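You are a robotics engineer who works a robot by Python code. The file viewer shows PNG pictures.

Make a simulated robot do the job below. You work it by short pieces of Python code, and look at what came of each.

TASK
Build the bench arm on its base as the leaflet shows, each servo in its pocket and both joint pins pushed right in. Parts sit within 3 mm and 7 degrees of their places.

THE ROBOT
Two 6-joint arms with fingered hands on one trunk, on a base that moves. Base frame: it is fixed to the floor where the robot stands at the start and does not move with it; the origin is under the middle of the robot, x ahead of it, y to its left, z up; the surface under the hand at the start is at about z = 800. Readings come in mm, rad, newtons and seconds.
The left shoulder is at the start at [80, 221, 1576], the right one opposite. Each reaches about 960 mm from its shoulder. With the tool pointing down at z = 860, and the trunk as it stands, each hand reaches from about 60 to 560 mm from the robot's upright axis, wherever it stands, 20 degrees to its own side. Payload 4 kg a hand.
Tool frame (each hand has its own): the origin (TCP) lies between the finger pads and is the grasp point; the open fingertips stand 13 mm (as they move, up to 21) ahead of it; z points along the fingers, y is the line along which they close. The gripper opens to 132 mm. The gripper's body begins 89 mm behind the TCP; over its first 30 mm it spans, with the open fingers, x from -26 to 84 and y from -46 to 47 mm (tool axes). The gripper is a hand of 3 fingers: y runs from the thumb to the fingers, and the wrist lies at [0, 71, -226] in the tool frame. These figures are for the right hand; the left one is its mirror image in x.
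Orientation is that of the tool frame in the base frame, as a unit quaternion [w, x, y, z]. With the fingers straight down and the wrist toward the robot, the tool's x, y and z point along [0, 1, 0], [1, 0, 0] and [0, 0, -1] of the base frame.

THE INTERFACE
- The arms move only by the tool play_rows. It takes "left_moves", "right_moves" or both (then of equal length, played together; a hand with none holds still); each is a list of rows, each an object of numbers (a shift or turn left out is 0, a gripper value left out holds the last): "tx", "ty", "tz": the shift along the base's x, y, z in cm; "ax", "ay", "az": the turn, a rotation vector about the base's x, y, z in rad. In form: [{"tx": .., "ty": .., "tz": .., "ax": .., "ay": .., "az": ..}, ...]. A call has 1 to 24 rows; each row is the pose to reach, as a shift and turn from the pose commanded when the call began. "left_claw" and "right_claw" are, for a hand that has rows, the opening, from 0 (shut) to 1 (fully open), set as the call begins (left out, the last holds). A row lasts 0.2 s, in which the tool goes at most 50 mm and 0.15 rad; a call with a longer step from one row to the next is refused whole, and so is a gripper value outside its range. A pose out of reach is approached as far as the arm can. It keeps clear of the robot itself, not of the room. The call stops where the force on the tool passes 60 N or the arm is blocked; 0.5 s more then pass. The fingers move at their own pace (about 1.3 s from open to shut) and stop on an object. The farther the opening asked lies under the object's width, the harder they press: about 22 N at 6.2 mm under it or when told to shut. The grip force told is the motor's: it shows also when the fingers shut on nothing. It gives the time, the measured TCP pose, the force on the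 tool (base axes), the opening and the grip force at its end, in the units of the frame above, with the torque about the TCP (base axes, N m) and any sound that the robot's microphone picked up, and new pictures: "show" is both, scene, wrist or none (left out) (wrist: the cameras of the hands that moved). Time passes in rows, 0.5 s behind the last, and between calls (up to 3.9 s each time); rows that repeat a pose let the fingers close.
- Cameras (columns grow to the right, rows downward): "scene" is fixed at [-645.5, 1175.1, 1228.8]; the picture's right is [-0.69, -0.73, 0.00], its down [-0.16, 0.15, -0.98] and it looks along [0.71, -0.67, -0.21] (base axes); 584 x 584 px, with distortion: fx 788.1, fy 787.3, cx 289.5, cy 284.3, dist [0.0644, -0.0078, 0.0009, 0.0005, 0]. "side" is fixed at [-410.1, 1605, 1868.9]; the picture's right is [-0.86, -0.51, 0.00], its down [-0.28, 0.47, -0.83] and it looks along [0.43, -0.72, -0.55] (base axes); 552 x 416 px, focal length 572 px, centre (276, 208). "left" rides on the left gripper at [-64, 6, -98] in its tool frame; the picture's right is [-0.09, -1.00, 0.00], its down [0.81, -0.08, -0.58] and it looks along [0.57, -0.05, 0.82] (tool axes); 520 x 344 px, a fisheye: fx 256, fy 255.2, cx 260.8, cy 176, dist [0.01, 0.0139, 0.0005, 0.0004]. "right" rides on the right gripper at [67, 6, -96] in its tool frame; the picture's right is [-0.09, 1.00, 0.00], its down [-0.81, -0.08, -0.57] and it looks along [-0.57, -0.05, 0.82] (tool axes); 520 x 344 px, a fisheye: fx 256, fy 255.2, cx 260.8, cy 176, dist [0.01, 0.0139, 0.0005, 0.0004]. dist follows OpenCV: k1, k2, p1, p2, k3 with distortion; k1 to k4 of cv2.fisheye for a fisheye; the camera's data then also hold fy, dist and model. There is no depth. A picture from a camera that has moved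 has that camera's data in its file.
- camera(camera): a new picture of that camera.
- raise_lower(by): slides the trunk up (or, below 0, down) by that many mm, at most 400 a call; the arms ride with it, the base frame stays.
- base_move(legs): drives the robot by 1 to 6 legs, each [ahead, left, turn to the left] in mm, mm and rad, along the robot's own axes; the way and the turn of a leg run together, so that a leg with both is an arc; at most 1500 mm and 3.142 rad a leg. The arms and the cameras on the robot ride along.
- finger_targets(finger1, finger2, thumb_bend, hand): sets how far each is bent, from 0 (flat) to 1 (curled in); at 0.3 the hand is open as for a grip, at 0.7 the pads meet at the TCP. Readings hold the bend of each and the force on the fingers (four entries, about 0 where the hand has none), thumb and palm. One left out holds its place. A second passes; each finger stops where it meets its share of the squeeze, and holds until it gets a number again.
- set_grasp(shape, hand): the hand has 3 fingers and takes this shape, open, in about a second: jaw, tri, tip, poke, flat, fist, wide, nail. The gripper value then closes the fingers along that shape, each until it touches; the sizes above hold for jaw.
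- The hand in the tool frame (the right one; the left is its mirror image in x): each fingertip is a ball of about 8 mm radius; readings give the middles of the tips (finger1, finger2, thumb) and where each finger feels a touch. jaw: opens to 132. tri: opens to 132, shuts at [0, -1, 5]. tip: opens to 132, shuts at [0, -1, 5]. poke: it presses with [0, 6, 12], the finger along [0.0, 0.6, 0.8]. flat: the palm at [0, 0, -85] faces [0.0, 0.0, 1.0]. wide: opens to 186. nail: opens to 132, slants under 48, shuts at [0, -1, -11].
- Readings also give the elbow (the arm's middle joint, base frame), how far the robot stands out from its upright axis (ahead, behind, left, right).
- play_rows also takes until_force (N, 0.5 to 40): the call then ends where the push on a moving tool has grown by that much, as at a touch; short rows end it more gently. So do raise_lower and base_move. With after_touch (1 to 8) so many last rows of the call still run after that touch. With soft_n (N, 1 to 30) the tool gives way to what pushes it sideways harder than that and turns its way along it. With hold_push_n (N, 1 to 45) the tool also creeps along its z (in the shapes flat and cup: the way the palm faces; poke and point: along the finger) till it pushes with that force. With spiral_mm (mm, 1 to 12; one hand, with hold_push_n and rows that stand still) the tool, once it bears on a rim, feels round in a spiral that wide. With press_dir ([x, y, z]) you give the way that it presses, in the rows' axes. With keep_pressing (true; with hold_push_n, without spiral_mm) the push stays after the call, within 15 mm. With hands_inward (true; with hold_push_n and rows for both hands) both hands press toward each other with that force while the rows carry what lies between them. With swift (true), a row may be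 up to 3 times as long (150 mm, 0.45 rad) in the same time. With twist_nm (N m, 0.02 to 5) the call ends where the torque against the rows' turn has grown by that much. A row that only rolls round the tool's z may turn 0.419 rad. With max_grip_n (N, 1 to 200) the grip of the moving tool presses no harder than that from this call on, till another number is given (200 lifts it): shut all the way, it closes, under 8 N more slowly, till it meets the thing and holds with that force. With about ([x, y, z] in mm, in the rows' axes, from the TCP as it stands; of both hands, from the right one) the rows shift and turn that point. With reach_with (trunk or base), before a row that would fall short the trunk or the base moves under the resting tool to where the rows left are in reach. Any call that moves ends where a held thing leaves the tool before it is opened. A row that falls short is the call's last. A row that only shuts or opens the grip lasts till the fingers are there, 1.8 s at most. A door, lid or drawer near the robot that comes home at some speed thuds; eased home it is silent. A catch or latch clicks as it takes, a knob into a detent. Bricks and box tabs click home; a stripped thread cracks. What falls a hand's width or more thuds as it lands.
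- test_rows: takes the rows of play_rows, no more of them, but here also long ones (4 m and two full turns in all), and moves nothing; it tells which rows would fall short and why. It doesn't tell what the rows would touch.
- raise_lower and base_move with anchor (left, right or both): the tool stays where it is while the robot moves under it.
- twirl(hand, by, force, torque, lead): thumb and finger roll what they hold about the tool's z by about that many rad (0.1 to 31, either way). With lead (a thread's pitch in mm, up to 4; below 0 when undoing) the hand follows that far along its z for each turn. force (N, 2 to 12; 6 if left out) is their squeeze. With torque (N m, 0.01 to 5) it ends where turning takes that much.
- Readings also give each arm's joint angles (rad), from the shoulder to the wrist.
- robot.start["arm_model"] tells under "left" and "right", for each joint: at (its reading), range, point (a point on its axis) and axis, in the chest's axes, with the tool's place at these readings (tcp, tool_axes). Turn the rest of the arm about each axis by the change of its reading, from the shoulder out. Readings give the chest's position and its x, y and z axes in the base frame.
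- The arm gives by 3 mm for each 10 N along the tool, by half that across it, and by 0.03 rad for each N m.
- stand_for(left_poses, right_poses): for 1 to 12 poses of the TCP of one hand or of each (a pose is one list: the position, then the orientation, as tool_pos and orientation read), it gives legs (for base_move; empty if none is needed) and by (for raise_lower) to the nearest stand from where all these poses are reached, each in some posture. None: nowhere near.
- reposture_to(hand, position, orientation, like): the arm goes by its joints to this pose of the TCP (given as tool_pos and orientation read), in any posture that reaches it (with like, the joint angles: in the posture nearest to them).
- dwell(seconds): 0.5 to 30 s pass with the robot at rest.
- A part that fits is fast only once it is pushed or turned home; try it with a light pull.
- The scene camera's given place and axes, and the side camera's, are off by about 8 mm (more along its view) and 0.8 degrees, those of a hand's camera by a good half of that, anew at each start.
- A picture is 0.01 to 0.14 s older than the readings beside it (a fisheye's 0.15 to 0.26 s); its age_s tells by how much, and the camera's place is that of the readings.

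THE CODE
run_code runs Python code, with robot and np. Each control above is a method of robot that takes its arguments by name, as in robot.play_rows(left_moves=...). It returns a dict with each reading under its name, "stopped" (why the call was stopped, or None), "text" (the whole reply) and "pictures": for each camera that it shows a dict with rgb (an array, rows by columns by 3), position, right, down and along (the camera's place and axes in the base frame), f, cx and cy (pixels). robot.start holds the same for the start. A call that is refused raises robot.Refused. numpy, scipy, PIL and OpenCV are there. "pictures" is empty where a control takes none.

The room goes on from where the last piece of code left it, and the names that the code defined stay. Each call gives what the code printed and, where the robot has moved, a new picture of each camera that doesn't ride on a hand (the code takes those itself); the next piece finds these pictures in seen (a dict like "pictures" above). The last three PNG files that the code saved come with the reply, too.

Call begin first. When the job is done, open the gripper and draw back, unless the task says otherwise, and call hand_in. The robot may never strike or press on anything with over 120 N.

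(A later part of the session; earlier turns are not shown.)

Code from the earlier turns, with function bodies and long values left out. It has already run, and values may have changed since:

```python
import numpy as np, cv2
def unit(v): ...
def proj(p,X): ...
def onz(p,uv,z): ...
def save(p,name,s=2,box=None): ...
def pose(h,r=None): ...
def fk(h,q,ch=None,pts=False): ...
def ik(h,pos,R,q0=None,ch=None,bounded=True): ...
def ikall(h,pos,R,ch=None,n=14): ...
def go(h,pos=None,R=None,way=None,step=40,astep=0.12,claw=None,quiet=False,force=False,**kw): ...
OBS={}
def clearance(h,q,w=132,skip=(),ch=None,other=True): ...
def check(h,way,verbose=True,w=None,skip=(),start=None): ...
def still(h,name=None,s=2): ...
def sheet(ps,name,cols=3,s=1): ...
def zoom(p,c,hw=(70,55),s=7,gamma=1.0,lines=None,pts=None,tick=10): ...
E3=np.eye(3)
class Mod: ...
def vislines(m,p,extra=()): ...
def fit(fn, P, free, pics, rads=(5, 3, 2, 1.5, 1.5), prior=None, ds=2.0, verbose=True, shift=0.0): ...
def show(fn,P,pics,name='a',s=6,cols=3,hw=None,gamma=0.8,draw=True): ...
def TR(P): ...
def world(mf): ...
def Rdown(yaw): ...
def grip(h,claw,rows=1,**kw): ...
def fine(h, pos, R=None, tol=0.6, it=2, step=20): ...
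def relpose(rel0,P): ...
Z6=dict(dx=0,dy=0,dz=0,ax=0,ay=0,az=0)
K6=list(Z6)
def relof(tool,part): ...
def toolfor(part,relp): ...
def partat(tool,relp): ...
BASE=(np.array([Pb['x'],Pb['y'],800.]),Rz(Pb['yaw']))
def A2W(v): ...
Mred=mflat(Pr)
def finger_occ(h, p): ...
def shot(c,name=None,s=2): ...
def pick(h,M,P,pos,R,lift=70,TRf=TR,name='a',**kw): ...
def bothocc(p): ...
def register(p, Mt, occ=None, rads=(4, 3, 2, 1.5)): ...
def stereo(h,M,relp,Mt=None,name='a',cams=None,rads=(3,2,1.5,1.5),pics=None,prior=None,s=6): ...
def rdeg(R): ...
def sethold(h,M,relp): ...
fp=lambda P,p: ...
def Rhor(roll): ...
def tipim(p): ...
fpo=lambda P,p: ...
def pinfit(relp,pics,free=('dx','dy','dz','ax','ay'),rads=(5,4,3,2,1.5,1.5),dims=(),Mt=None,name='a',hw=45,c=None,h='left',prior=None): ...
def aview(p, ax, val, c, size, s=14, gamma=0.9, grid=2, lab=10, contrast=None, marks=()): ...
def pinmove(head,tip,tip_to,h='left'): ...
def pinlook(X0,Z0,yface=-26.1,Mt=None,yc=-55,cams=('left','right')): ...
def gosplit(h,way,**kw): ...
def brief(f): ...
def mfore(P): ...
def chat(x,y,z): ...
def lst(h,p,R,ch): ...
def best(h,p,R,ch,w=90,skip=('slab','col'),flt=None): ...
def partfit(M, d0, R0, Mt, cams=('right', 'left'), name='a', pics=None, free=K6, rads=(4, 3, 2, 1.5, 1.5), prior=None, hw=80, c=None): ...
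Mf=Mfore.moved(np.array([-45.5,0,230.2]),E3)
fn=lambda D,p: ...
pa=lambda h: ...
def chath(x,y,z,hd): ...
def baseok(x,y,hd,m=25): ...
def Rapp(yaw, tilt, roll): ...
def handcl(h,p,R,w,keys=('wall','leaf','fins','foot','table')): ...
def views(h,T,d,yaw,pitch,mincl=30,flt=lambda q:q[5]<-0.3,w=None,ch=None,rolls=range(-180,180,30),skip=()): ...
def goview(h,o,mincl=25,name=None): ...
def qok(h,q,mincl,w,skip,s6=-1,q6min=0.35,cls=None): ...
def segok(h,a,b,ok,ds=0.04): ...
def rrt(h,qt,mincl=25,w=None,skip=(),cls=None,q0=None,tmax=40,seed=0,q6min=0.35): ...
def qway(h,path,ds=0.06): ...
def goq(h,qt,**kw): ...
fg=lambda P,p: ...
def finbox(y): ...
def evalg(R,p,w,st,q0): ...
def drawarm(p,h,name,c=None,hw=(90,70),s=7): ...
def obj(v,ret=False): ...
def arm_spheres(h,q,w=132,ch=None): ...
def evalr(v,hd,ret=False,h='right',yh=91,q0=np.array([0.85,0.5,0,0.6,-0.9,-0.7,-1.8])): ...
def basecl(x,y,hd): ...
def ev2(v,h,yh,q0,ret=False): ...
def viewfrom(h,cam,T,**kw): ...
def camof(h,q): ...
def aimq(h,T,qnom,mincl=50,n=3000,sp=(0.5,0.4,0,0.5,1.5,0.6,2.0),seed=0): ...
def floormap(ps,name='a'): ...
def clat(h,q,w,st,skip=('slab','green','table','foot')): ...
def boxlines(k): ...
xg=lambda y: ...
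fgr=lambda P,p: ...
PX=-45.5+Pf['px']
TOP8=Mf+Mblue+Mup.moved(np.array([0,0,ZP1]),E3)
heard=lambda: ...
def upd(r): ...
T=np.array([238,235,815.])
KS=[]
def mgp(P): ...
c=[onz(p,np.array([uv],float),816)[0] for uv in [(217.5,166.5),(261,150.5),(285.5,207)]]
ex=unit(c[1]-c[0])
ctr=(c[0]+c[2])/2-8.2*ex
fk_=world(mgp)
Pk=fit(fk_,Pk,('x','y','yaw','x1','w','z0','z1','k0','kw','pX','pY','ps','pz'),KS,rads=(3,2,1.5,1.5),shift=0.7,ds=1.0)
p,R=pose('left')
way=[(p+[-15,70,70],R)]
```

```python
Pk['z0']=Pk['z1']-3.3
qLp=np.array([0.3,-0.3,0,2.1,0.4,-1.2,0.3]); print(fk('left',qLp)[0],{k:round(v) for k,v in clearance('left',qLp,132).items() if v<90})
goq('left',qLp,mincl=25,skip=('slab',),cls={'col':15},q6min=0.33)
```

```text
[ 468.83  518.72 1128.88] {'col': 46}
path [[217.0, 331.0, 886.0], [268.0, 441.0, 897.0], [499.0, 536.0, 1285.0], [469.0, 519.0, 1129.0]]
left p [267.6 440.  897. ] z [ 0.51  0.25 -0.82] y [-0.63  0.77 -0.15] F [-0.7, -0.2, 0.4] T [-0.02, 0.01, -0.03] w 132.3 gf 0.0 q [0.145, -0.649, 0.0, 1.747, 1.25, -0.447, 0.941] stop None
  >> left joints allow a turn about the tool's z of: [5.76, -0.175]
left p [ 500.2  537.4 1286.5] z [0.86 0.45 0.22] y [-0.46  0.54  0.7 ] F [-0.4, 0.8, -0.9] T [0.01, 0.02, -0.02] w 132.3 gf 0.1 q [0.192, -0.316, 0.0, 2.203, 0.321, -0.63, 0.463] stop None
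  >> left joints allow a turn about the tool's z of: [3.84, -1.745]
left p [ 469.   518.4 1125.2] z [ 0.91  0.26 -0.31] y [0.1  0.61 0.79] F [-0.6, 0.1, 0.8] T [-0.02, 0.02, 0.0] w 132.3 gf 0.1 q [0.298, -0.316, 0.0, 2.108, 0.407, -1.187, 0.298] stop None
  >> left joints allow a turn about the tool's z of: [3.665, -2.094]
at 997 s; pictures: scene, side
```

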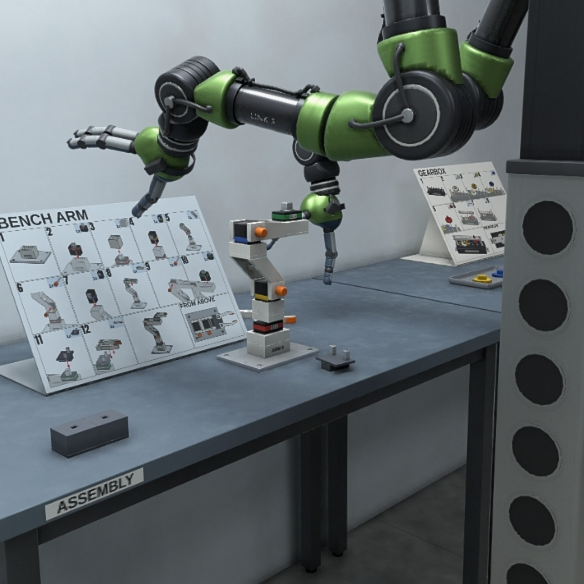

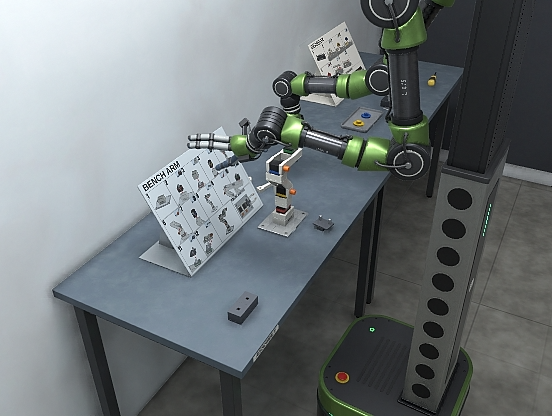

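```python
Mgp=mgp(Pk); tk,Rk=TR(Pk)
gk=np.array([(Pk['x0']+Pk['x1'])/2+0.5,0,(Pk['z0']+Pk['z1'])/2+4.5])
pk=tk+Rk@gk; Rpk=Rdown(Pk['yaw']); print(pk)
OBS['gplate']=(tk+Rk@np.array([8,0,16]),Rk,np.array([21,28,17]))
for dz in (0,40,90):
    for q,m in ikall('right',pk+[0,0,dz],Rpk):
        if q[5]<0: print(dz,np.round(q,2),round(m,2),{k:round(v) for k,v in clearance('right',q,56,skip=('slab','gplate')).items() if v<60})
for dz in (0,30,60):
    for q,m in ikall('right',A2W(np.array([PX,0,258.5+dz])+gk),Rdown(-87.46)):
        if q[5]<0: print('place',dz,np.round(q,2),round(m,2),{k:round(v) for k,v in clearance('right',q,42,skip=('slab','gplate')).items() if v<60})
```

```text
[232.95 249.65 819.5 ]
0 [-0.76 -0.14  0.    1.34  0.65 -0.73  2.06] 0.94 {'table': 5, 'base': 20, 'fork': 25, 'strut': 29, 'head1': 21}
40 [-0.76 -0.19  0.    1.51  0.58 -0.83  2.16] 0.84 {'table': 45, 'base': 25, 'fork': 29, 'strut': 28, 'head1': 29, 'foreA': 37, 'greenA': 49}
90 [-0.76 -0.23  0.    1.69  0.52 -0.96  2.26] 0.74 {'box': 58, 'strut': 55, 'foreA': 14, 'greenA': 26}
place 0 [-0.46  0.06  0.    1.89  0.63 -1.62  2.13] 0.39 {'blueA': 58, 'foreA': 19, 'greenA': -6}
place 30 [-0.46  0.09  0.    1.95  0.63 -1.69  2.18] 0.32 {'foreA': 49, 'greenA': 24}
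place 60 [-0.46  0.12  0.    2.01  0.64 -1.76  2.23] 0.25 {'greenA': 54}
at 997 s; pictures: none, as the robot has not moved
```

```python
grip('right',0.42)
pre=pk+[-30,-10,60]
qt=ik('right',pre,Rpk,np.array([-0.76,-0.19,0,1.51,0.58,-0.83,2.16]))[0]
goq('right',qt,mincl=25,cls={'slab':10,'col':15})
print(check('right',[(pk+[0,0,32],Rpk)],skip=('slab',)))
fine('right',pk+[0,0,32],Rpk,it=1,step=12)
pr=still('right')
fkr=lambda P,p: mgp(P).moved(*TR(P))+(finger_occ('right',p) if p is not None else Mod())
Q=fit(fkr,Pk,('x','y','yaw'),[pr],rads=(4,3,2,1.5))
show(fkr,Q,[pr],'a',cols=1,gamma=0.7)
```

```text
right p [484.7  93.9 929.8] z [ 0.06  0.55 -0.83] y [0.42 0.75 0.52] F [-0.2, -0.6, 0.5] T [0.01, 0.0, 0.0] w 54.1 gf 0.1 q [-0.082, 0.309, 0.0, 1.131, -0.042, -1.669, -1.11] stop None
  tips [[11.6, 34.7, 4.8], [-11.4, 35.4, 5.3], [0.2, -35.3, 3.6]] ff [0.0, 0.1, 0.0, 0.0, 0.0, 0.0]
  >> right joints allow a turn about the tool's z of: [4.189, -1.745]
path [[481.0, 92.0, 930.0], [668.0, 106.0, 1192.0], [132.0, 149.0, 907.0], [203.0, 240.0, 879.0]]
right p [ 667.1  105.7 1190.6] z [ 0.93  0.28 -0.26] y [0.14 0.38 0.92] F [0.2, 0.6, -0.5] T [-0.01, 0.0, 0.01] w 54.5 gf 0.0 q [-0.192, 0.234, 0.0, 1.7, -0.154, -1.279, -0.293] stop None
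  >> right joints allow a turn about the tool's z of: [3.491, -2.443]
right p [258.4 128.8 911.3] z [ 0.03 -0.11 -0.99] y [-0.1  -0.99  0.11] F [0.4, 0.4, -0.1] T [0.0, -0.01, 0.01] w 54.5 gf 0.1 q [-0.417, -0.335, 0.0, 1.803, 0.531, -1.18, 1.936] stop None
  >> right joints allow a turn about the tool's z of: [0.698, -1.396]
right p [131.  147.6 907.7] z [-0.39  0.07 -0.92] y [-0.41 -0.91  0.1 ] F [0.5, 0.5, -0.2] T [-0.01, 0.02, -0.03] w 54.5 gf 0.1 q [-0.457, -0.464, 0.0, 1.822, 0.696, -1.152, 2.391] stop None
  >> right joints allow a turn about the tool's z of: [0.349, -1.396]
right p [204.2 239.3 879.8] z [ 0. -0. -1.] y [-0.13 -0.99  0.  ] F [-0.1, 0.4, -0.3] T [0.0, -0.01, -0.04] w 54.5 gf 0.0 q [-0.808, -0.286, 0.0, 1.651, 0.536, -0.845, 2.253] stop None
  >> right joints allow a turn about the tool's z of: [0.349, -2.094]
check right err 0.0 margin 0.81 q [-0.75 -0.18  0.    1.47  0.6  -0.81  2.14] {'table': 37, 'base': 22, 'gplate': 11, 'fork': 26, 'strut': 26, 'head1': 25, 'foreA': 41, 'greenA': 53}
(2.9333233713271056e-13, 0.8089036407281784, array([-0.75, -0.18,  0.  ,  1.47,  0.6 , -0.81,  2.14]))
fine right [232.81 251.36 851.02] err [ 0.14 -1.71  0.47] [-0.07 -0.07 -0.02] F [-0.1, 0.8, -0.4]
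x=233.56(0.1) y=256.34(0.1) yaw=-97.05(0.3) | n 142 med 0.37
at 1019 s; pictures: scene, side, a.png
```

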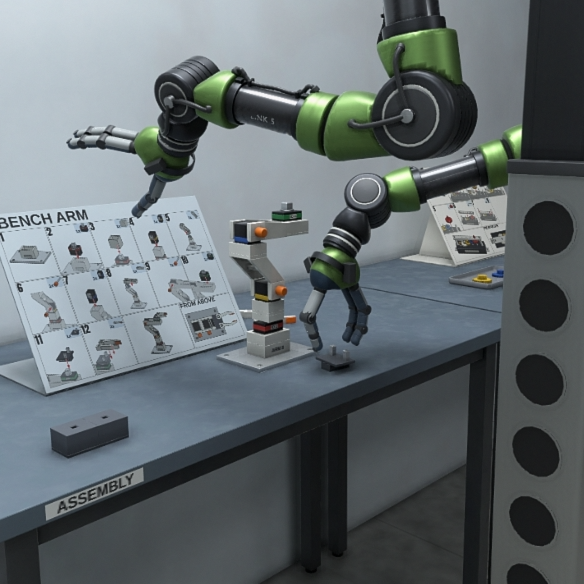

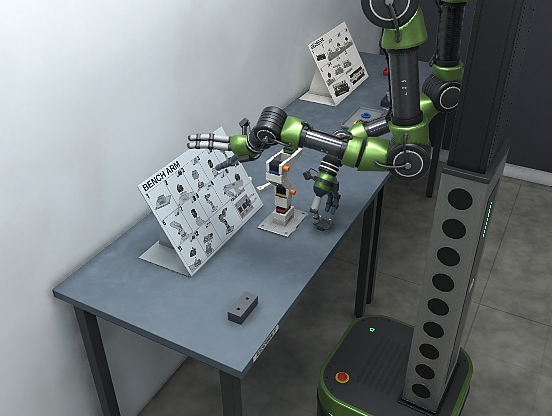

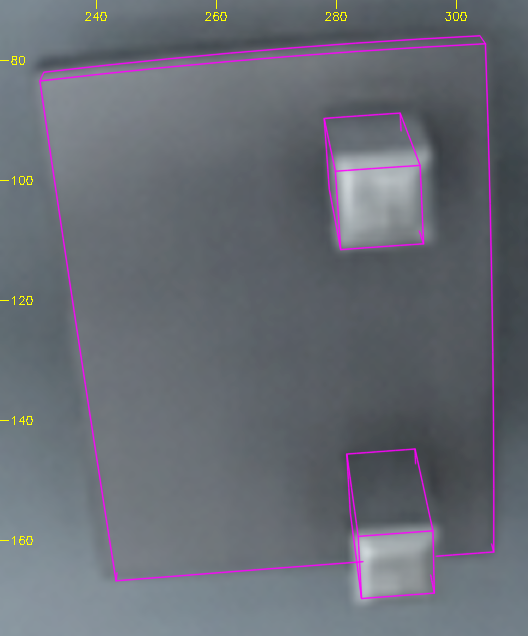

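```python
Pk.update({k:Q[k] for k in('x','y','yaw')}); tk,Rk=TR(Pk)
gk[2]=18.2; pk=tk+Rk@gk; Rpk=Rdown(Pk['yaw'])
go('right',pk+[0,0,1],Rpk,step=6,until_force=6,force=True)
relK,Q,pic=pick('right',Mgp,Pk,pk,Rpk,lift=30)
del OBS['gplate']; sethold('right',Mgp,relK); print(relK[0],np.round(relK[1],3))
```

```text
right p [232.5 247.  819.9] z [-0.  0. -1.] y [-0.13 -0.99  0.  ] F [0.9, 0.3, -0.4] T [-0.01, 0.01, 0.06] w 54.5 gf 0.0 q [-0.754, -0.157, 0.0, 1.349, 0.661, -0.731, 2.054] stop None
  >> right joints allow a turn about the tool's z of: [0.349, -5.585]
fine right [232.61 246.86 817.71] err [-0.07  1.29  0.49] [-0.04  0.64 -0.19] F [-0.2, 0.0, 0.7]
x=233.43(0.1) y=254.66(0.1) yaw=-96.79(0.3) | n 121 med 0.48
part in tool [-0.31 -7.8  17.72]
right p [232.5 246.9 817.6] z [ 0.01  0.   -1.  ] y [-0.12 -0.99 -0.  ] F [-0.1, -0.3, -0.4] T [-0.04, -0.01, 0.01] w 38.5 gf 21.8 q [-0.761, -0.159, 0.0, 1.344, 0.663, -0.719, 2.04] stop None
  tips [[12.3, 27.9, 5.6], [-12.0, 27.5, 4.9], [0.5, -26.3, 2.7]] ff [10.5, 11.2, 0.1, 0.0, 21.8, 0.0]
  >> right joints allow a turn about the tool's z of: [0.349, -5.585]
right p [232.5 246.6 847.5] z [ 0.01 -0.   -1.  ] y [-0.12 -0.99 -0.  ] F [0.0, -0.7, 0.4] T [0.01, -0.03, -0.04] w 38.5 gf 21.8 q [-0.761, -0.197, 0.0, 1.475, 0.604, -0.794, 2.121] stop None
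  >> right joints allow a turn about the tool's z of: [0.349, -5.585]
dx=1.58(0.4) dy=-1.00(0.3) dz=-0.06(0.4) ax=-1.38(0.5) ay=1.48(0.8) az=-0.70(0.4) | n 77 med 0.28
[-1.31 -6.23 17.76] [[-0.01  1.    0.04]
 [ 1.    0.01  0.02]
 [ 0.02  0.04 -1.  ]]
at 1028 s; pictures: scene, side, a.png, b.png
```

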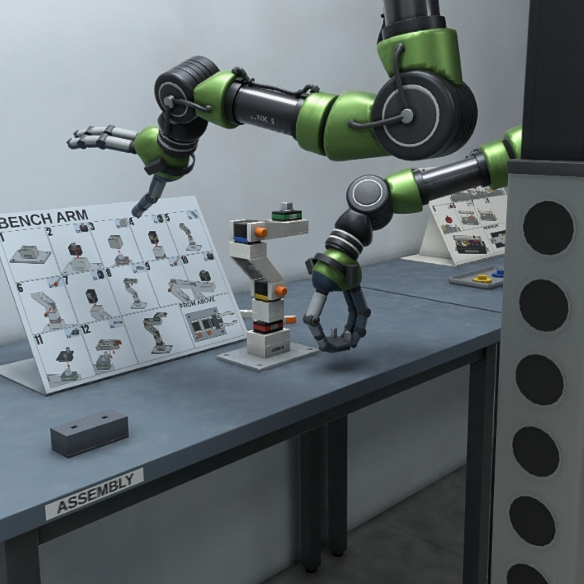

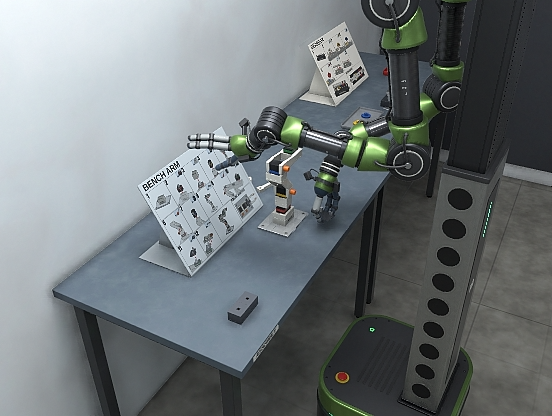

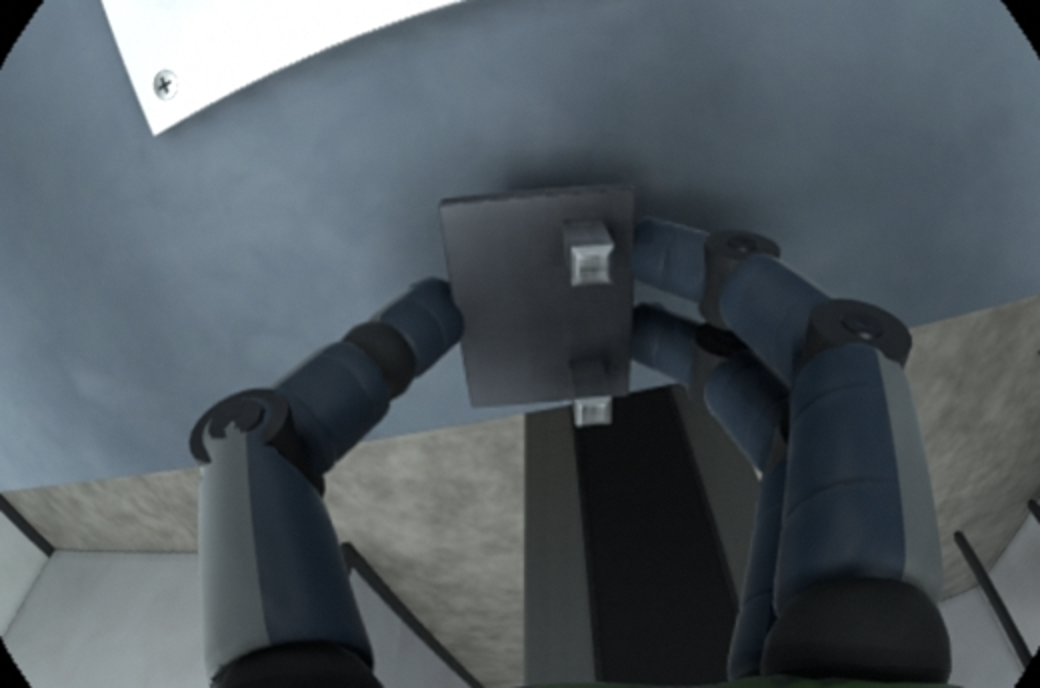

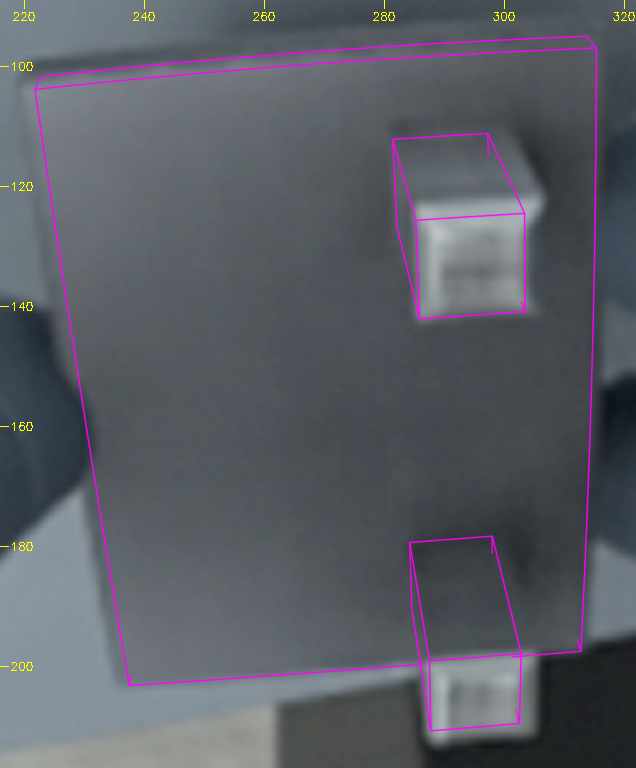

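```python
p,R=pose('right')
way=[(p+[-35,-30,25],R)]; print(check('right',way,skip=('slab',))); go('right',way=way,step=12)
ZS=258.5
tp=toolfor((A2W((PX+5,0,ZS+75)),BASE[1]),relK)
qt=ik('right',tp[0],tp[1],np.array([-0.46,0.12,0,2.01,0.64,-1.76,2.23]))[0]; print(qt)
path=rrt('right',qt,mincl=28,cls={'slab':0,'col':15,'table':40})
print([np.round(fk('right',q)[0]).tolist() for q in path])
for sd in (1,2,3):
    path=rrt('right',qt,mincl=28,cls={'slab':0,'col':15,'table':40},seed=sd)
    print(sd,[np.round(fk('right',q)[0]).tolist() for q in path])
way=[(np.array([200,150,960.]),R),(np.array([215,130,1080.]),R),(np.array([280,150,1150.]),tp[1]),tp]
print(check('right',way))
```

```text
check right err 0.0 margin 0.83 q [-0.76 -0.33  0.    1.66  0.58 -0.84  2.16] {'table': 34, 'base': 40, 'fork': 45, 'strut': 44, 'head1': 43, 'foreA': 51}
(5.7786485900983994e-08, 0.8252938323514444, array([-0.76, -0.33,  0.  ,  1.66,  0.58, -0.84,  2.16]))
right p [197.4 216.4 872.5] z [ 0.01  0.   -1.  ] y [-0.12 -0.99 -0.01] F [-0.3, -0.4, 0.6] T [-0.01, -0.02, -0.01] w 37.9 gf 22.0 q [-0.771, -0.337, 0.0, 1.665, 0.572, -0.829, 2.171] stop None
  >> right joints allow a turn about the tool's z of: [0.349, -2.094]
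[-0.48  0.12  0.    2.04  0.61 -1.78  2.23]
[[195.0, 216.0, 874.0], [193.0, 323.0, 968.0], [327.0, 350.0, 1330.0], [364.0, 225.0, 1151.0]]
1 [[195.0, 216.0, 874.0], [195.0, 359.0, 1273.0], [364.0, 225.0, 1151.0]]
2 [[195.0, 216.0, 874.0], [215.0, 231.0, 1042.0], [364.0, 225.0, 1151.0]]
3 [[195.0, 216.0, 874.0], [180.0, 234.0, 1014.0], [364.0, 225.0, 1151.0]]
check right err 0.0 margin 0.15 q [-0.48  0.12  0.    2.04  0.61 -1.78  2.23] {'slab': 16, 'foreA': 56, 'greenA': 60}
(9.871656932021912e-08, 0.15450275586721407, array([-0.48,  0.12,  0.  ,  2.04,  0.61, -1.78,  2.23]))
at 1029 s; pictures: scene, side
```

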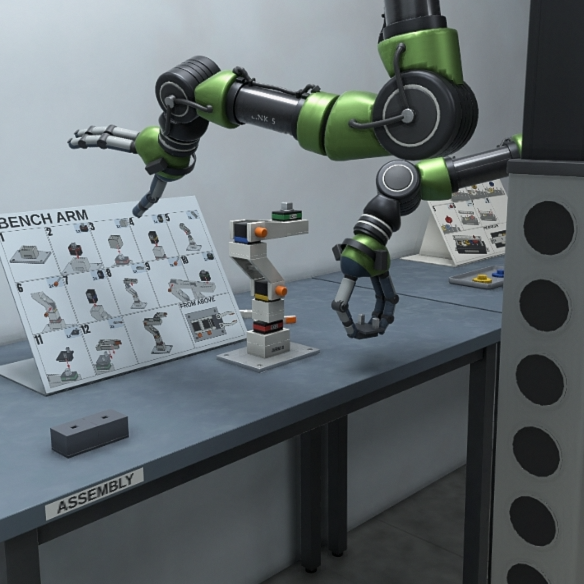

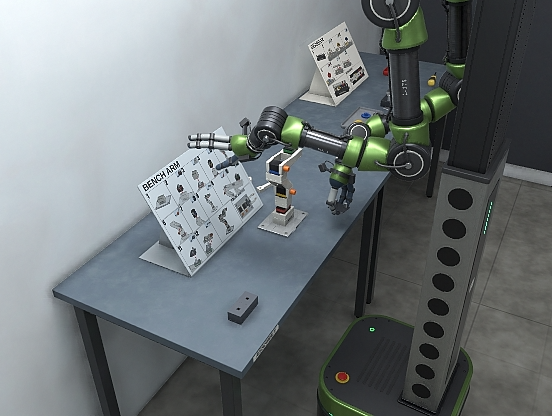

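```python
go('right',way=way,step=25)
T=A2W((PX+13,0,ZS+80))
for yaw,pitch,d in [(-15,-25,230),(-30,-25,240),(0,-20,230),(-20,-15,220),(-40,-15,230)]:
    o=views('left',T,d,yaw,pitch,mincl=30)
    print(yaw,pitch,d,[(round(x[0],1),x[1],np.round(x[2][0]).tolist(),np.round(x[3],2).tolist(),x[4],round(x[5])) for x in o[:2]])
```

```text
right p [ 362.   225.3 1150.7] z [ 0.03 -0.03 -1.  ] y [ 0.06 -1.    0.03] F [0.1, -0.1, 0.2] T [0.01, 0.0, 0.0] w 38.2 gf 21.7 q [-0.48, 0.117, 0.0, 2.058, 0.607, -1.789, 2.236] stop None
  >> right joints allow a turn about the tool's z of: [0.873, -0.349]
-15 -25 230 [(5.0, 0, [266.0, 246.0, 1092.0], [-1.48, -0.48, 0.0, 1.84, -1.42, -1.89, 0.06], 'head2', 57), (5.1, -120, [266.0, 250.0, 1094.0], [0.06, -0.48, 0.0, 1.46, 1.86, -1.11, -2.17], 'foreA', 37)]
-30 -25 240 [(4.6, 0, [267.0, 275.0, 1088.0], [-1.33, -0.69, 0.0, 1.92, -1.52, -1.48, 0.15], 'foreA', 45), (4.7, -120, [269.0, 279.0, 1089.0], [0.34, -0.33, 0.0, 1.35, 1.53, -1.56, -2.07], 'col', 37)]
0 -20 230 [(4.3, -60, [259.0, 221.0, 1103.0], [-1.39, -0.64, 0.0, 2.0, -1.11, -1.29, 0.82], 'foreA', 39), (4.3, -30, [259.0, 220.0, 1102.0], [-1.48, -0.47, 0.0, 1.97, -1.13, -1.82, 0.38], 'foreA', 53)]
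-20 -15 220 [(3.7, -30, [271.0, 254.0, 1114.0], [-1.07, -0.75, 0.0, 2.19, -1.1, -1.12, 0.07], 'foreA', 36), (4.8, 0, [271.0, 253.0, 1113.0], [-1.38, -0.58, 0.0, 2.07, -1.35, -1.72, -0.18], 'foreA', 69)]
-40 -15 230 [(4.3, -120, [282.0, 293.0, 1112.0], [0.41, -0.29, 0.0, 1.51, 1.32, -1.75, -1.8], 'head2', 38), (4.4, 0, [280.0, 289.0, 1110.0], [-0.73, -0.82, 0.0, 2.15, -1.53, -0.72, -0.17], 'foreA', 61)]
at 1034 s; pictures: scene, side
```

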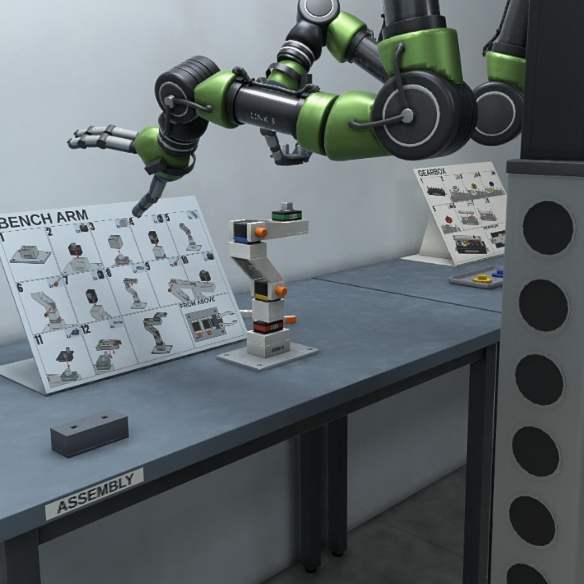

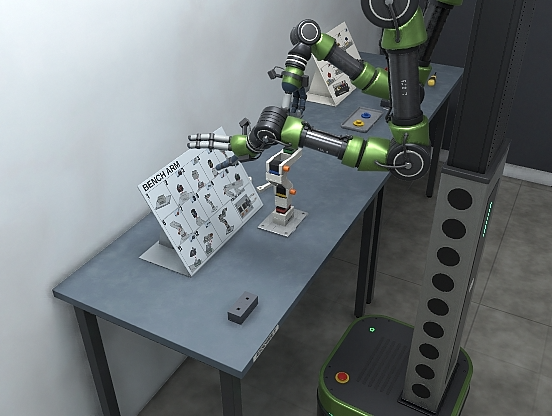

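```python
o=views('left',T,230,-15,-25,mincl=30)[0]
goq('left',o[3],mincl=28,cls={'col':15})
upd(robot.dwell(seconds=0.6)); U1=[shot('left'),shot('right')]
p=U1[0]; c=proj(p,T[None])[0]
pw=partat(U1[1]['tool'],relK)
m=Mgp.moved(*pw)
sheet([zoom(p,c,hw=(45,40),s=9,gamma=0.55),zoom(p,c,hw=(45,40),s=9,gamma=0.55,lines=vislines(m,p))],'a',cols=2)
save(p,'b')
```

```text
path [[464.0, 516.0, 1129.0], [395.0, 568.0, 1053.0], [238.0, 464.0, 938.0], [253.0, 332.0, 986.0], [266.0, 246.0, 1092.0]]
left p [ 393.9  567.6 1053.9] z [ 0.81  0.4  -0.42] y [ 0.48 -0.06  0.87] F [0.0, 0.1, -0.7] T [-0.02, -0.01, 0.01] w 132.3 gf 0.2 q [0.208, -0.401, 0.0, 2.046, -0.293, -1.253, 0.124] stop None
  >> left joints allow a turn about the tool's z of: [2.793, -1.396]
left p [239.8 465.  937.9] z [ 0.67  0.32 -0.67] y [ 0.49 -0.87  0.08] F [0.3, -0.5, 0.0] T [0.03, 0.01, 0.02] w 132.3 gf 0.1 q [-0.73, -0.564, 0.0, 1.789, -0.838, -1.744, 0.096] stop None
  >> left joints allow a turn about the tool's z of: [2.269, -2.094]
left p [252.4 332.2 988. ] z [ 0.84 -0.01 -0.54] y [-0.09 -0.99 -0.12] F [0.2, -0.9, 0.3] T [0.01, -0.02, -0.02] w 132.3 gf 0.0 q [-1.337, -0.51, 0.0, 1.782, -1.065, -1.908, -0.01] stop None
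  >> left joints allow a turn about the tool's z of: [2.443, -3.142]
left p [ 265.8  244.2 1089. ] z [ 0.95 -0.27 -0.17] y [-0.28 -0.95 -0.1 ] F [0.6, -0.3, -0.4] T [0.01, 0.03, 0.04] w 132.3 gf 0.1 q [-1.497, -0.473, 0.0, 1.826, -1.421, -1.897, 0.07] stop None
  >> left joints allow a turn about the tool's z of: [2.269, -2.618]
at 1045 s; pictures: scene, side, a.png, b.png
```

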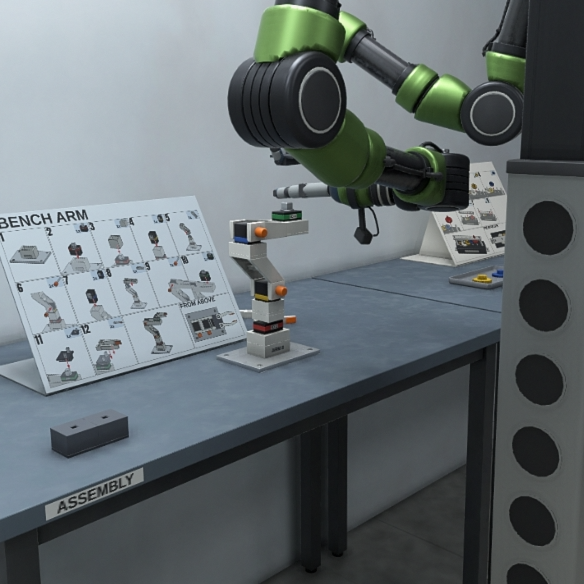

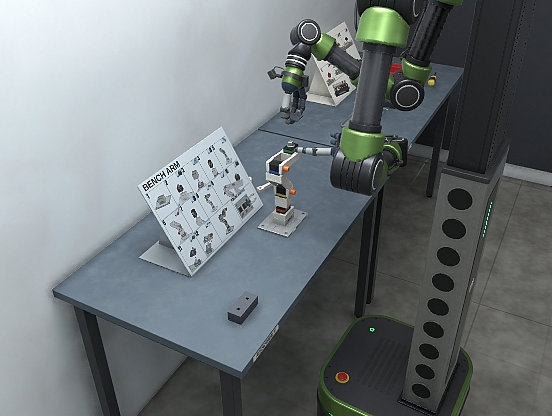

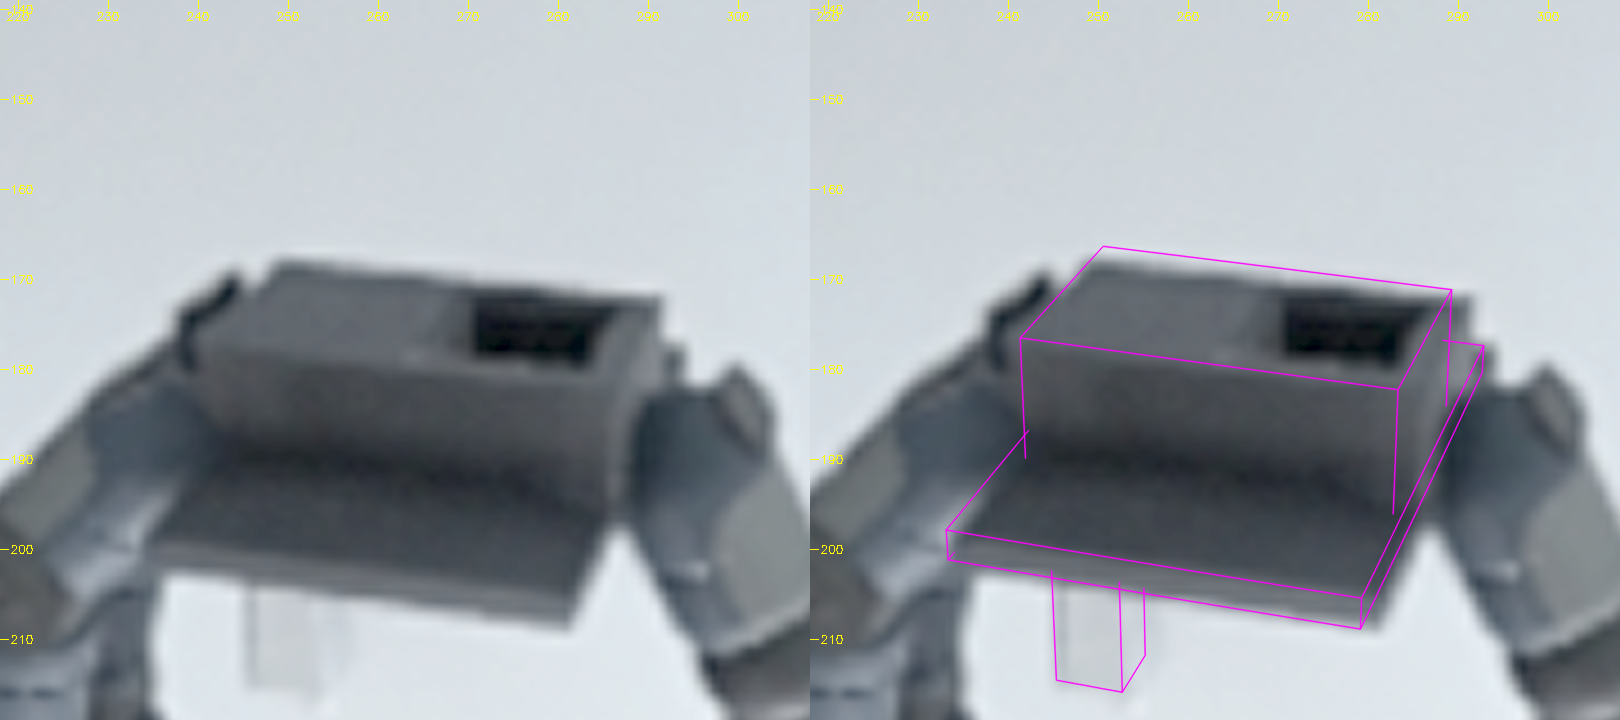

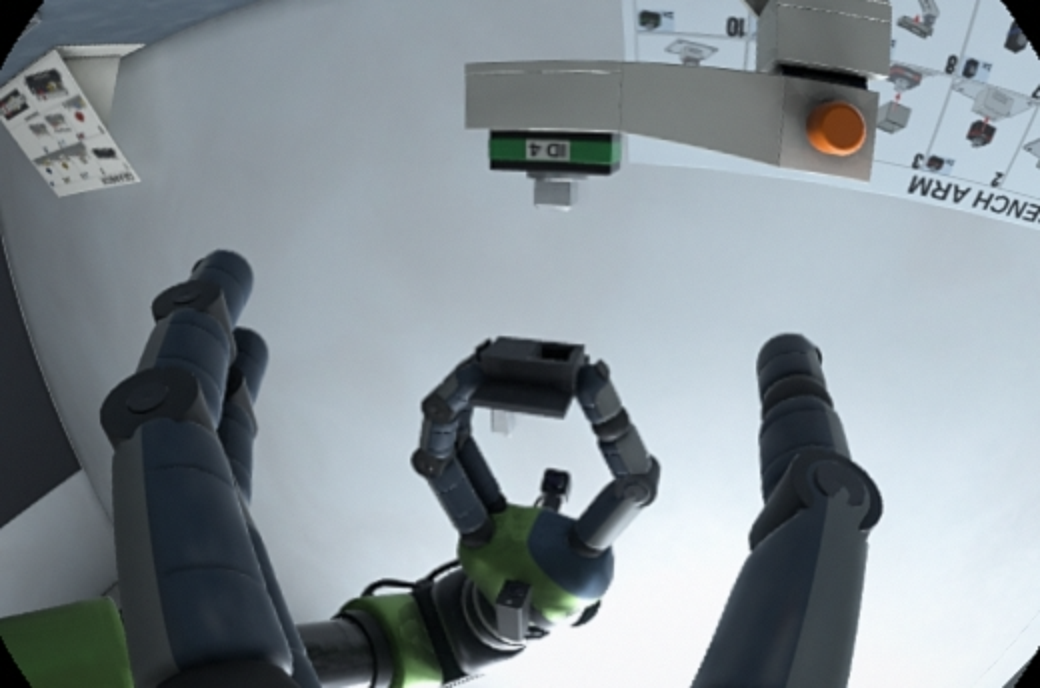

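```python
Mg=Mred.moved(np.array([PX,0,220.0]),E3)
TOP10=TOP8+Mg
def mgp2(P):
    m=Mod()
    m.box(P['x0'],P['x1'],-P['w'],P['w'],P['z0'],P['z1'])
    s=P['so']; k0,k1,kw=P['x0'],P['k1'],P['kw']
    m.box(k0,k1,-kw,kw,0,P['z0'],top=False,solid=False)
    m.rect(-s,s,-s,s,0)
    m.solid(k0,-s,-kw,kw,0,P['z0']); m.solid(s,k1,-kw,kw,0,P['z0']); m.solid(-s,s,s,kw,0,P['z0']); m.solid(-s,s,-kw,-s,0,P['z0'])
    for g in (1,-1):
        s=P['ps']; m.box(P['pX']-s,P['pX']+s,g*P['pY']-s,g*P['pY']+s,P['z1'],P['pz'])
    return m
oc=Mgp.moved(*pw).occ()
U1r=[register(p,TOP10,occ=oc) for p in U1]; print([p['reg'].round(2) for p in U1r])
pw=partat(U1r[1]['tool'],relK)
D=dict(Z6); D.update({k:Pk[k] for k in 'x0 x1 w z0 z1 kw pX pY ps pz'.split()}); D.update(k1=27.9,so=8.3,ps=3.8)
fnK=lambda D,p: mgp2(D).moved(*relpose(pw,D))+(bothocc(p) if p is not None else Mod())
D=fit(fnK,D,K6,U1r,rads=(4,3,2,1.5),ds=1.0)
D=fit(fnK,D,tuple(K6)+('x1','k1','w','kw','pX','pY','ps','pz','z1','z0'),U1r,rads=(2,1.5,1.5,1.2),ds=1.0)
ims=[]
for p in U1r:
    m=fnK(D,p); c=proj(p,np.array([relpose(pw,D)[0]+relpose(pw,D)[1]@[8,0,14]]))[0]; hw=36 if p['cam']=='left' else 72
    ims.append(cv2.resize(zoom(p,c,hw=(hw,hw),s=int(800/2/hw),gamma=0.55,lines=vislines(m,p)),(790,790)))
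sheet(ims,'a',cols=2)
```

```text
[array([ 0.09, -0.28,  0.42,  0.26,  0.26,  0.06]), array([ 0.67, -0.5 ,  0.58,  0.31,  0.06,  0.1 ])]
dx=-1.35(0.1) dy=2.76(0.1) dz=3.48(0.1) ax=1.07(0.2) ay=-0.74(0.3) az=0.03(0.2) | n 584 med 0.32
dx=-1.14(0.2) dy=3.92(0.4) dz=4.05(0.3) ax=3.49(0.8) ay=-0.92(0.3) az=0.14(0.2) x1=27.53(0.3) k1=29.85(0.4) w=27.34(0.2) kw=12.79(0.5) pX=16.24(0.2) pY=18.19(0.2) ps=3.93(0.1) pz=32.00(0.4) z1=17.76(0.4) z0=14.08(0.4) | n 559 med 0.21
at 1045 s; pictures: a.png
```

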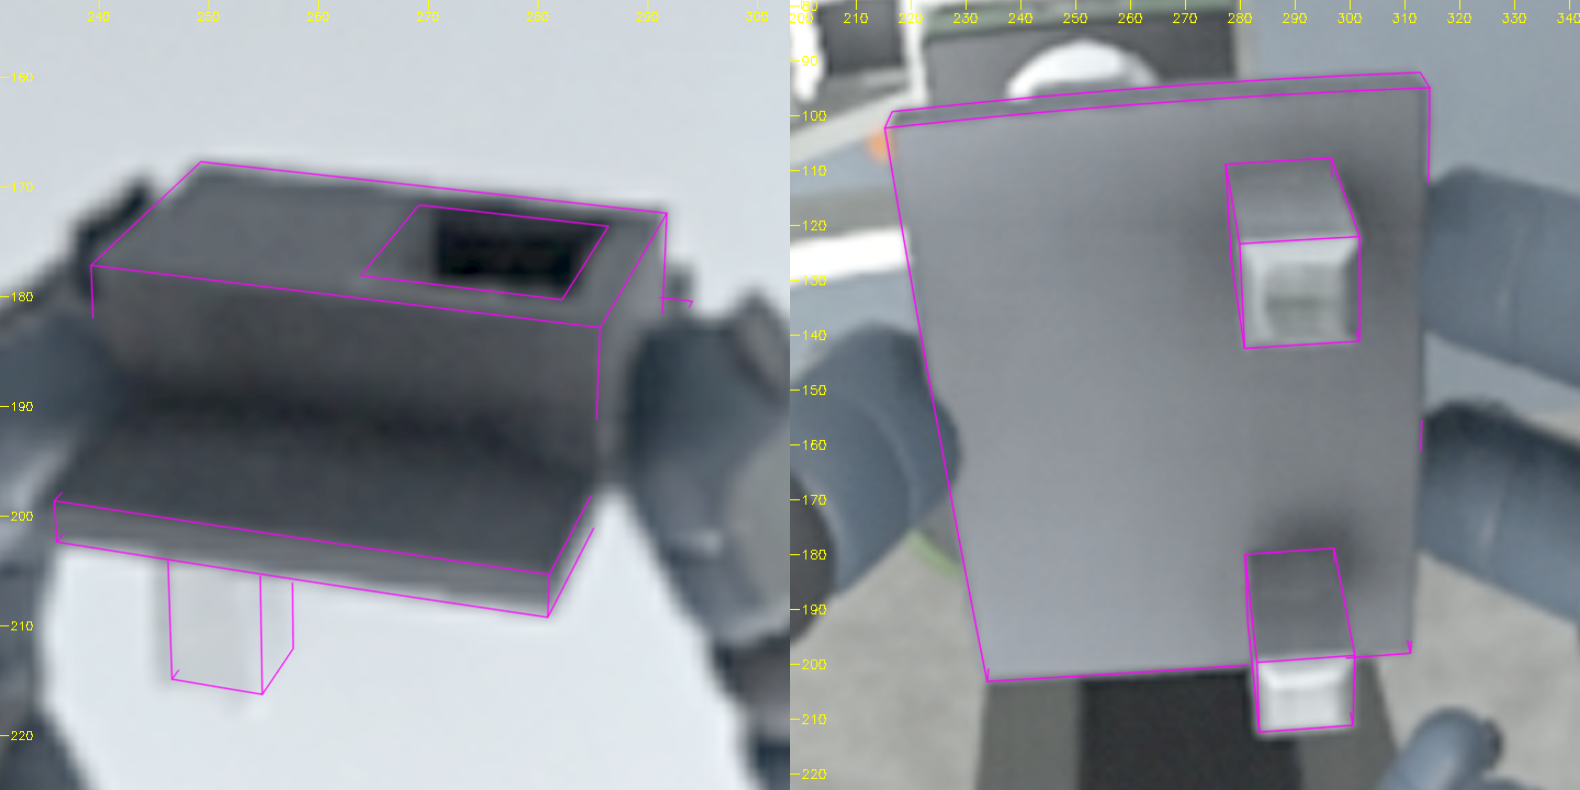

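```python
T=A2W((PX+5,0,275))
cand=[]
for yaw,pitch,d in [(-35,3,230),(-25,3,230),(-45,5,240),(-15,3,220),(-60,8,250)]:
    o=views('left',T,d,yaw,pitch,mincl=35)
    print(yaw,pitch,d,[(round(x[0],1),x[1],np.round(x[2][0]).tolist(),np.round(x[3],2).tolist(),x[4],round(x[5])) for x in o[:3]])
    cand.append(o)
```

```text
-35 3 230 [(1.8, 30, [271.0, 292.0, 1080.0], [-1.3, -0.66, 0.0, 2.04, -1.52, -1.53, -0.71], 'foreA', 66), (1.9, 60, [272.0, 293.0, 1079.0], [-1.43, -0.56, 0.0, 1.77, -1.87, -1.69, -0.92], 'other', 63), (2.7, 90, [272.0, 294.0, 1078.0], [-1.35, -0.49, 0.0, 1.49, -2.27, -1.68, -1.09], 'head2', 37)]
-25 3 230 [(1.2, 30, [262.0, 275.0, 1080.0], [-1.42, -0.52, 0.0, 1.97, -1.48, -1.82, -0.76], 'foreA', 72), (1.7, 60, [262.0, 276.0, 1079.0], [-1.49, -0.42, 0.0, 1.7, -1.82, -1.89, -1.05], 'other', 66), (2.1, 0, [262.0, 275.0, 1081.0], [-1.2, -0.65, 0.0, 2.19, -1.13, -1.53, -0.51], 'head2', 39)]
-45 5 240 [(2.5, 60, [277.0, 314.0, 1083.0], [-1.22, -0.71, 0.0, 1.86, -2.0, -1.37, -0.77], 'head2', 57), (3.0, 30, [276.0, 314.0, 1084.0], [-0.97, -0.79, 0.0, 2.12, -1.63, -1.03, -0.68], 'foreA', 69), (5.3, 0, [276.0, 314.0, 1086.0], [-0.37, -0.8, 0.0, 2.28, -0.73, -0.51, -1.29], 'foreA', 36)]
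-15 3 220 [(1.5, 0, [265.0, 254.0, 1080.0], [-1.28, -0.5, 0.0, 2.11, -1.13, -1.8, -0.47], 'head2', 42), (3.9, 120, [266.0, 258.0, 1078.0], [-1.34, -0.24, 0.0, 1.13, -2.44, -1.78, -1.63], 'head2', 39), (4.6, -60, [266.0, 255.0, 1083.0], [-0.5, -0.76, 0.0, 2.23, -0.17, -0.81, -0.55], 'head2', 37)]
-60 8 250 []
at 1045 s; pictures: none, as the robot has not moved
```

```python
goq('left',cand[0][0][3],mincl=28,cls={'col':15})
tp=toolfor((A2W((PX,0,270+12)),BASE[1]),relK)
go('right',tp[0],tp[1],step=12)
upd(robot.dwell(seconds=0.6)); U2=[shot('left'),shot('right')]
pw2=partat(U2[1]['tool'],relK)
U2r=[register(p,TOP10,occ=Mgp.moved(*pw2).occ()) for p in U2]; print([p['reg'].round(2) for p in U2r])
# each picture carries the right tool's pose as registered at that time
for pair in (U1r,U2r):
    for p in pair: p['rt']=pair[1]['tool']
fnK=lambda D,p: mgp2(D).moved(*relpose(partat(p['rt'],relK),D))+(bothocc(p) if p is not None else Mod())
D=dict(Z6); D.update(x0=-12.2,x1=28,w=27.3,z0=13.2,z1=16.6,kw=12,k1=28,so=8.3,pX=16.5,pY=17.8,ps=3.9,pz=32)
D=fit(fnK,D,K6,U2r,rads=(5,4,3,2,1.5),ds=1.0)
def showK(D,ps,name='a'):
    ims=[]
    for p in ps:
        m=fnK(D,p)+Mg.moved(*BASE); t,R=relpose(partat(p['rt'],relK),D); c=proj(p,np.array([t+R@[8,0,6]]))[0]; hw=42 if p['cam']=='left' else 72
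        ims.append(cv2.resize(zoom(p,c,hw=(hw,hw),s=int(800/2/hw),gamma=0.55,lines=vislines(m,p)),(790,790)))
    sheet(ims,name,cols=2)
showK(D,U2r)
```

```text
path [[263.0, 244.0, 1090.0], [271.0, 292.0, 1080.0]]
left p [ 271.2  294.3 1080.9] z [ 0.81 -0.23 -0.54] y [-0.55 -0.62 -0.56] F [0.4, 0.1, 0.7] T [0.0, 0.03, 0.02] w 132.3 gf 0.1 q [-1.321, -0.66, 0.0, 2.047, -1.518, -1.545, -0.714] stop None
  >> left joints allow a turn about the tool's z of: [1.222, -4.538]
right p [ 364.1  227.  1100.9] z [ 0.04 -0.02 -1.  ] y [ 0.06 -1.    0.02] F [0.5, -1.0, -0.1] T [-0.01, 0.03, -0.02] w 38.2 gf 22.4 q [-0.478, 0.065, 0.0, 1.96, 0.597, -1.662, 2.147] stop None
  >> right joints allow a turn about the tool's z of: [0.873, -0.524]
[array([-0.09, -1.32,  0.46,  0.49,  0.07,  0.14]), array([-0.26, -1.87,  1.  ,  0.23,  0.02, -0.12])]
dx=-0.93(0.1) dy=2.39(0.1) dz=2.51(0.1) ax=1.72(0.3) ay=-1.56(0.3) az=-0.06(0.2) | n 539 med 0.32
at 1052 s; pictures: scene, side, a.png
```

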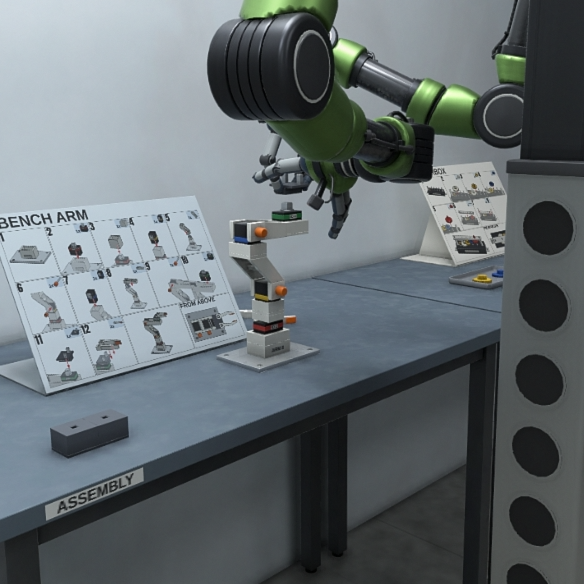

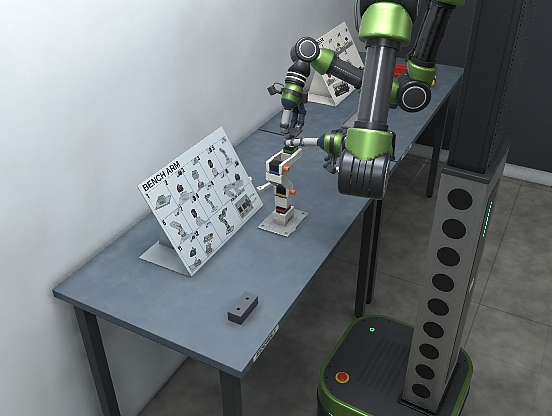

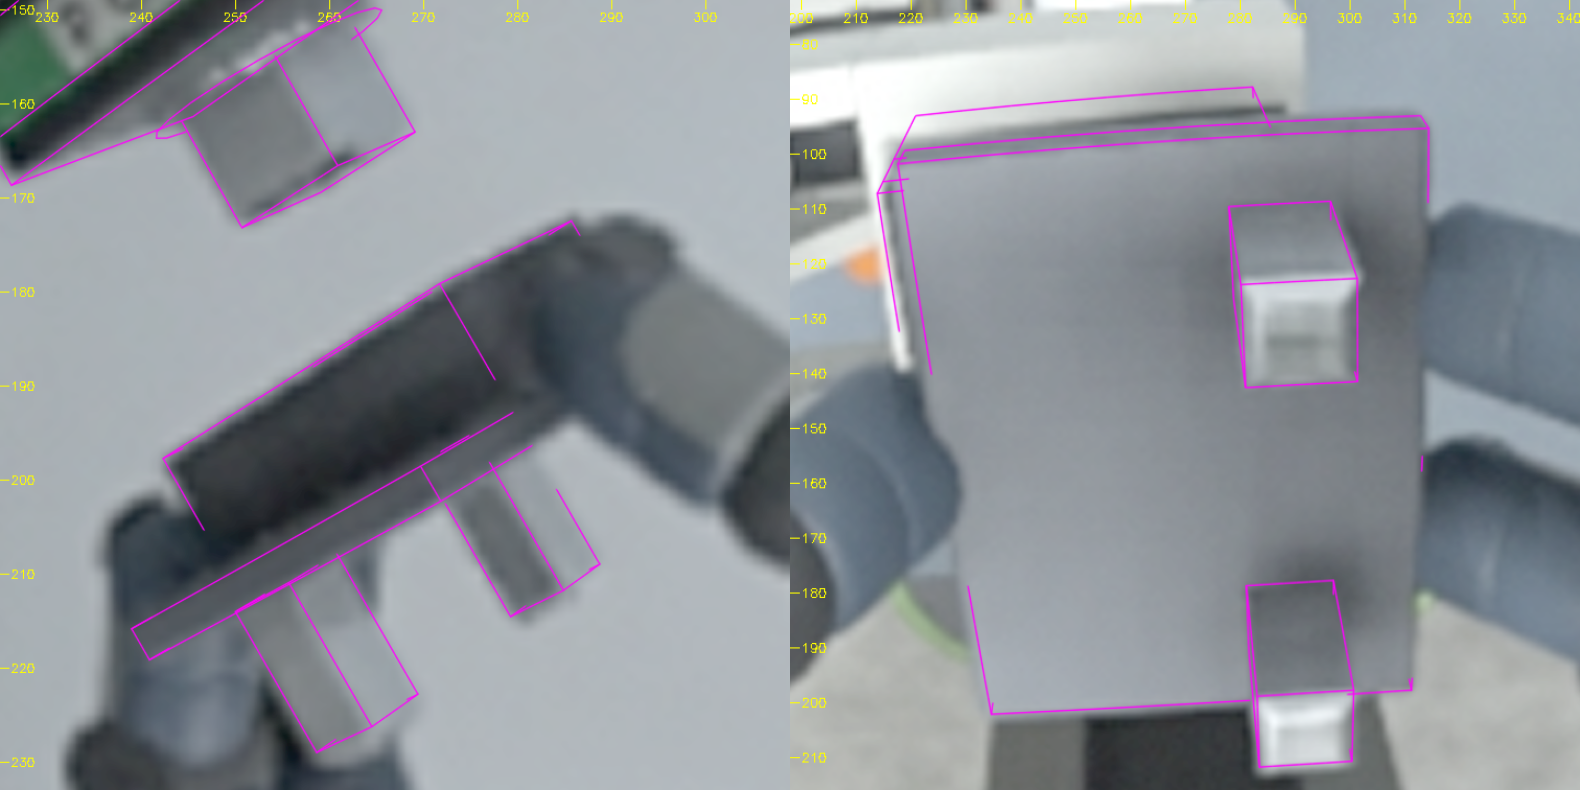

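```python
D=fit(fnK,D,tuple(K6)+('x1','k1','w','kw','pX','pY','ps','pz','z1','z0'),U1r+U2r,rads=(2,1.5,1.5,1.2),ds=1.0,shift=0.3)
PK2=dict(D); Mgp=mgp2(PK2); relK=relof(U2r[1]['tool'],relpose(partat(U2r[1]['tool'],relK),D)); sethold('right',Mgp,relK)
print(relK[0],np.round(relK[1],3))
TOPG=Mf+Mg
d,Rp,relK=stereo('right',Mgp,relK,Mt=TOPG); print(rdeg(Rp))
```

```text
dx=-1.60(0.1) dy=2.15(0.2) dz=2.62(0.2) ax=1.84(0.3) ay=-1.45(0.2) az=0.12(0.1) x1=28.74(0.2) k1=29.54(0.4) w=27.64(0.1) kw=11.81(0.3) pX=17.19(0.1) pY=18.15(0.1) ps=4.03(0.0) pz=31.79(0.2) z1=16.60(0.2) z0=12.56(0.2) | n 1141 med 0.22
[ 0.95 -7.74 15.18] [[-0.01  1.    0.  ]
 [ 1.    0.01 -0.  ]
 [-0.    0.   -1.  ]]
reg [array([-0.21, -1.01,  0.17]), array([ 1.27, -0.45, -0.38])] inhand [ 0.04 -0.03 -0.41  0.17 -0.13  0.09] | at [ 50.61   3.64 285.31]
[ 2.04 -1.68  0.24]
at 1052 s; pictures: scene, side, a.png
```

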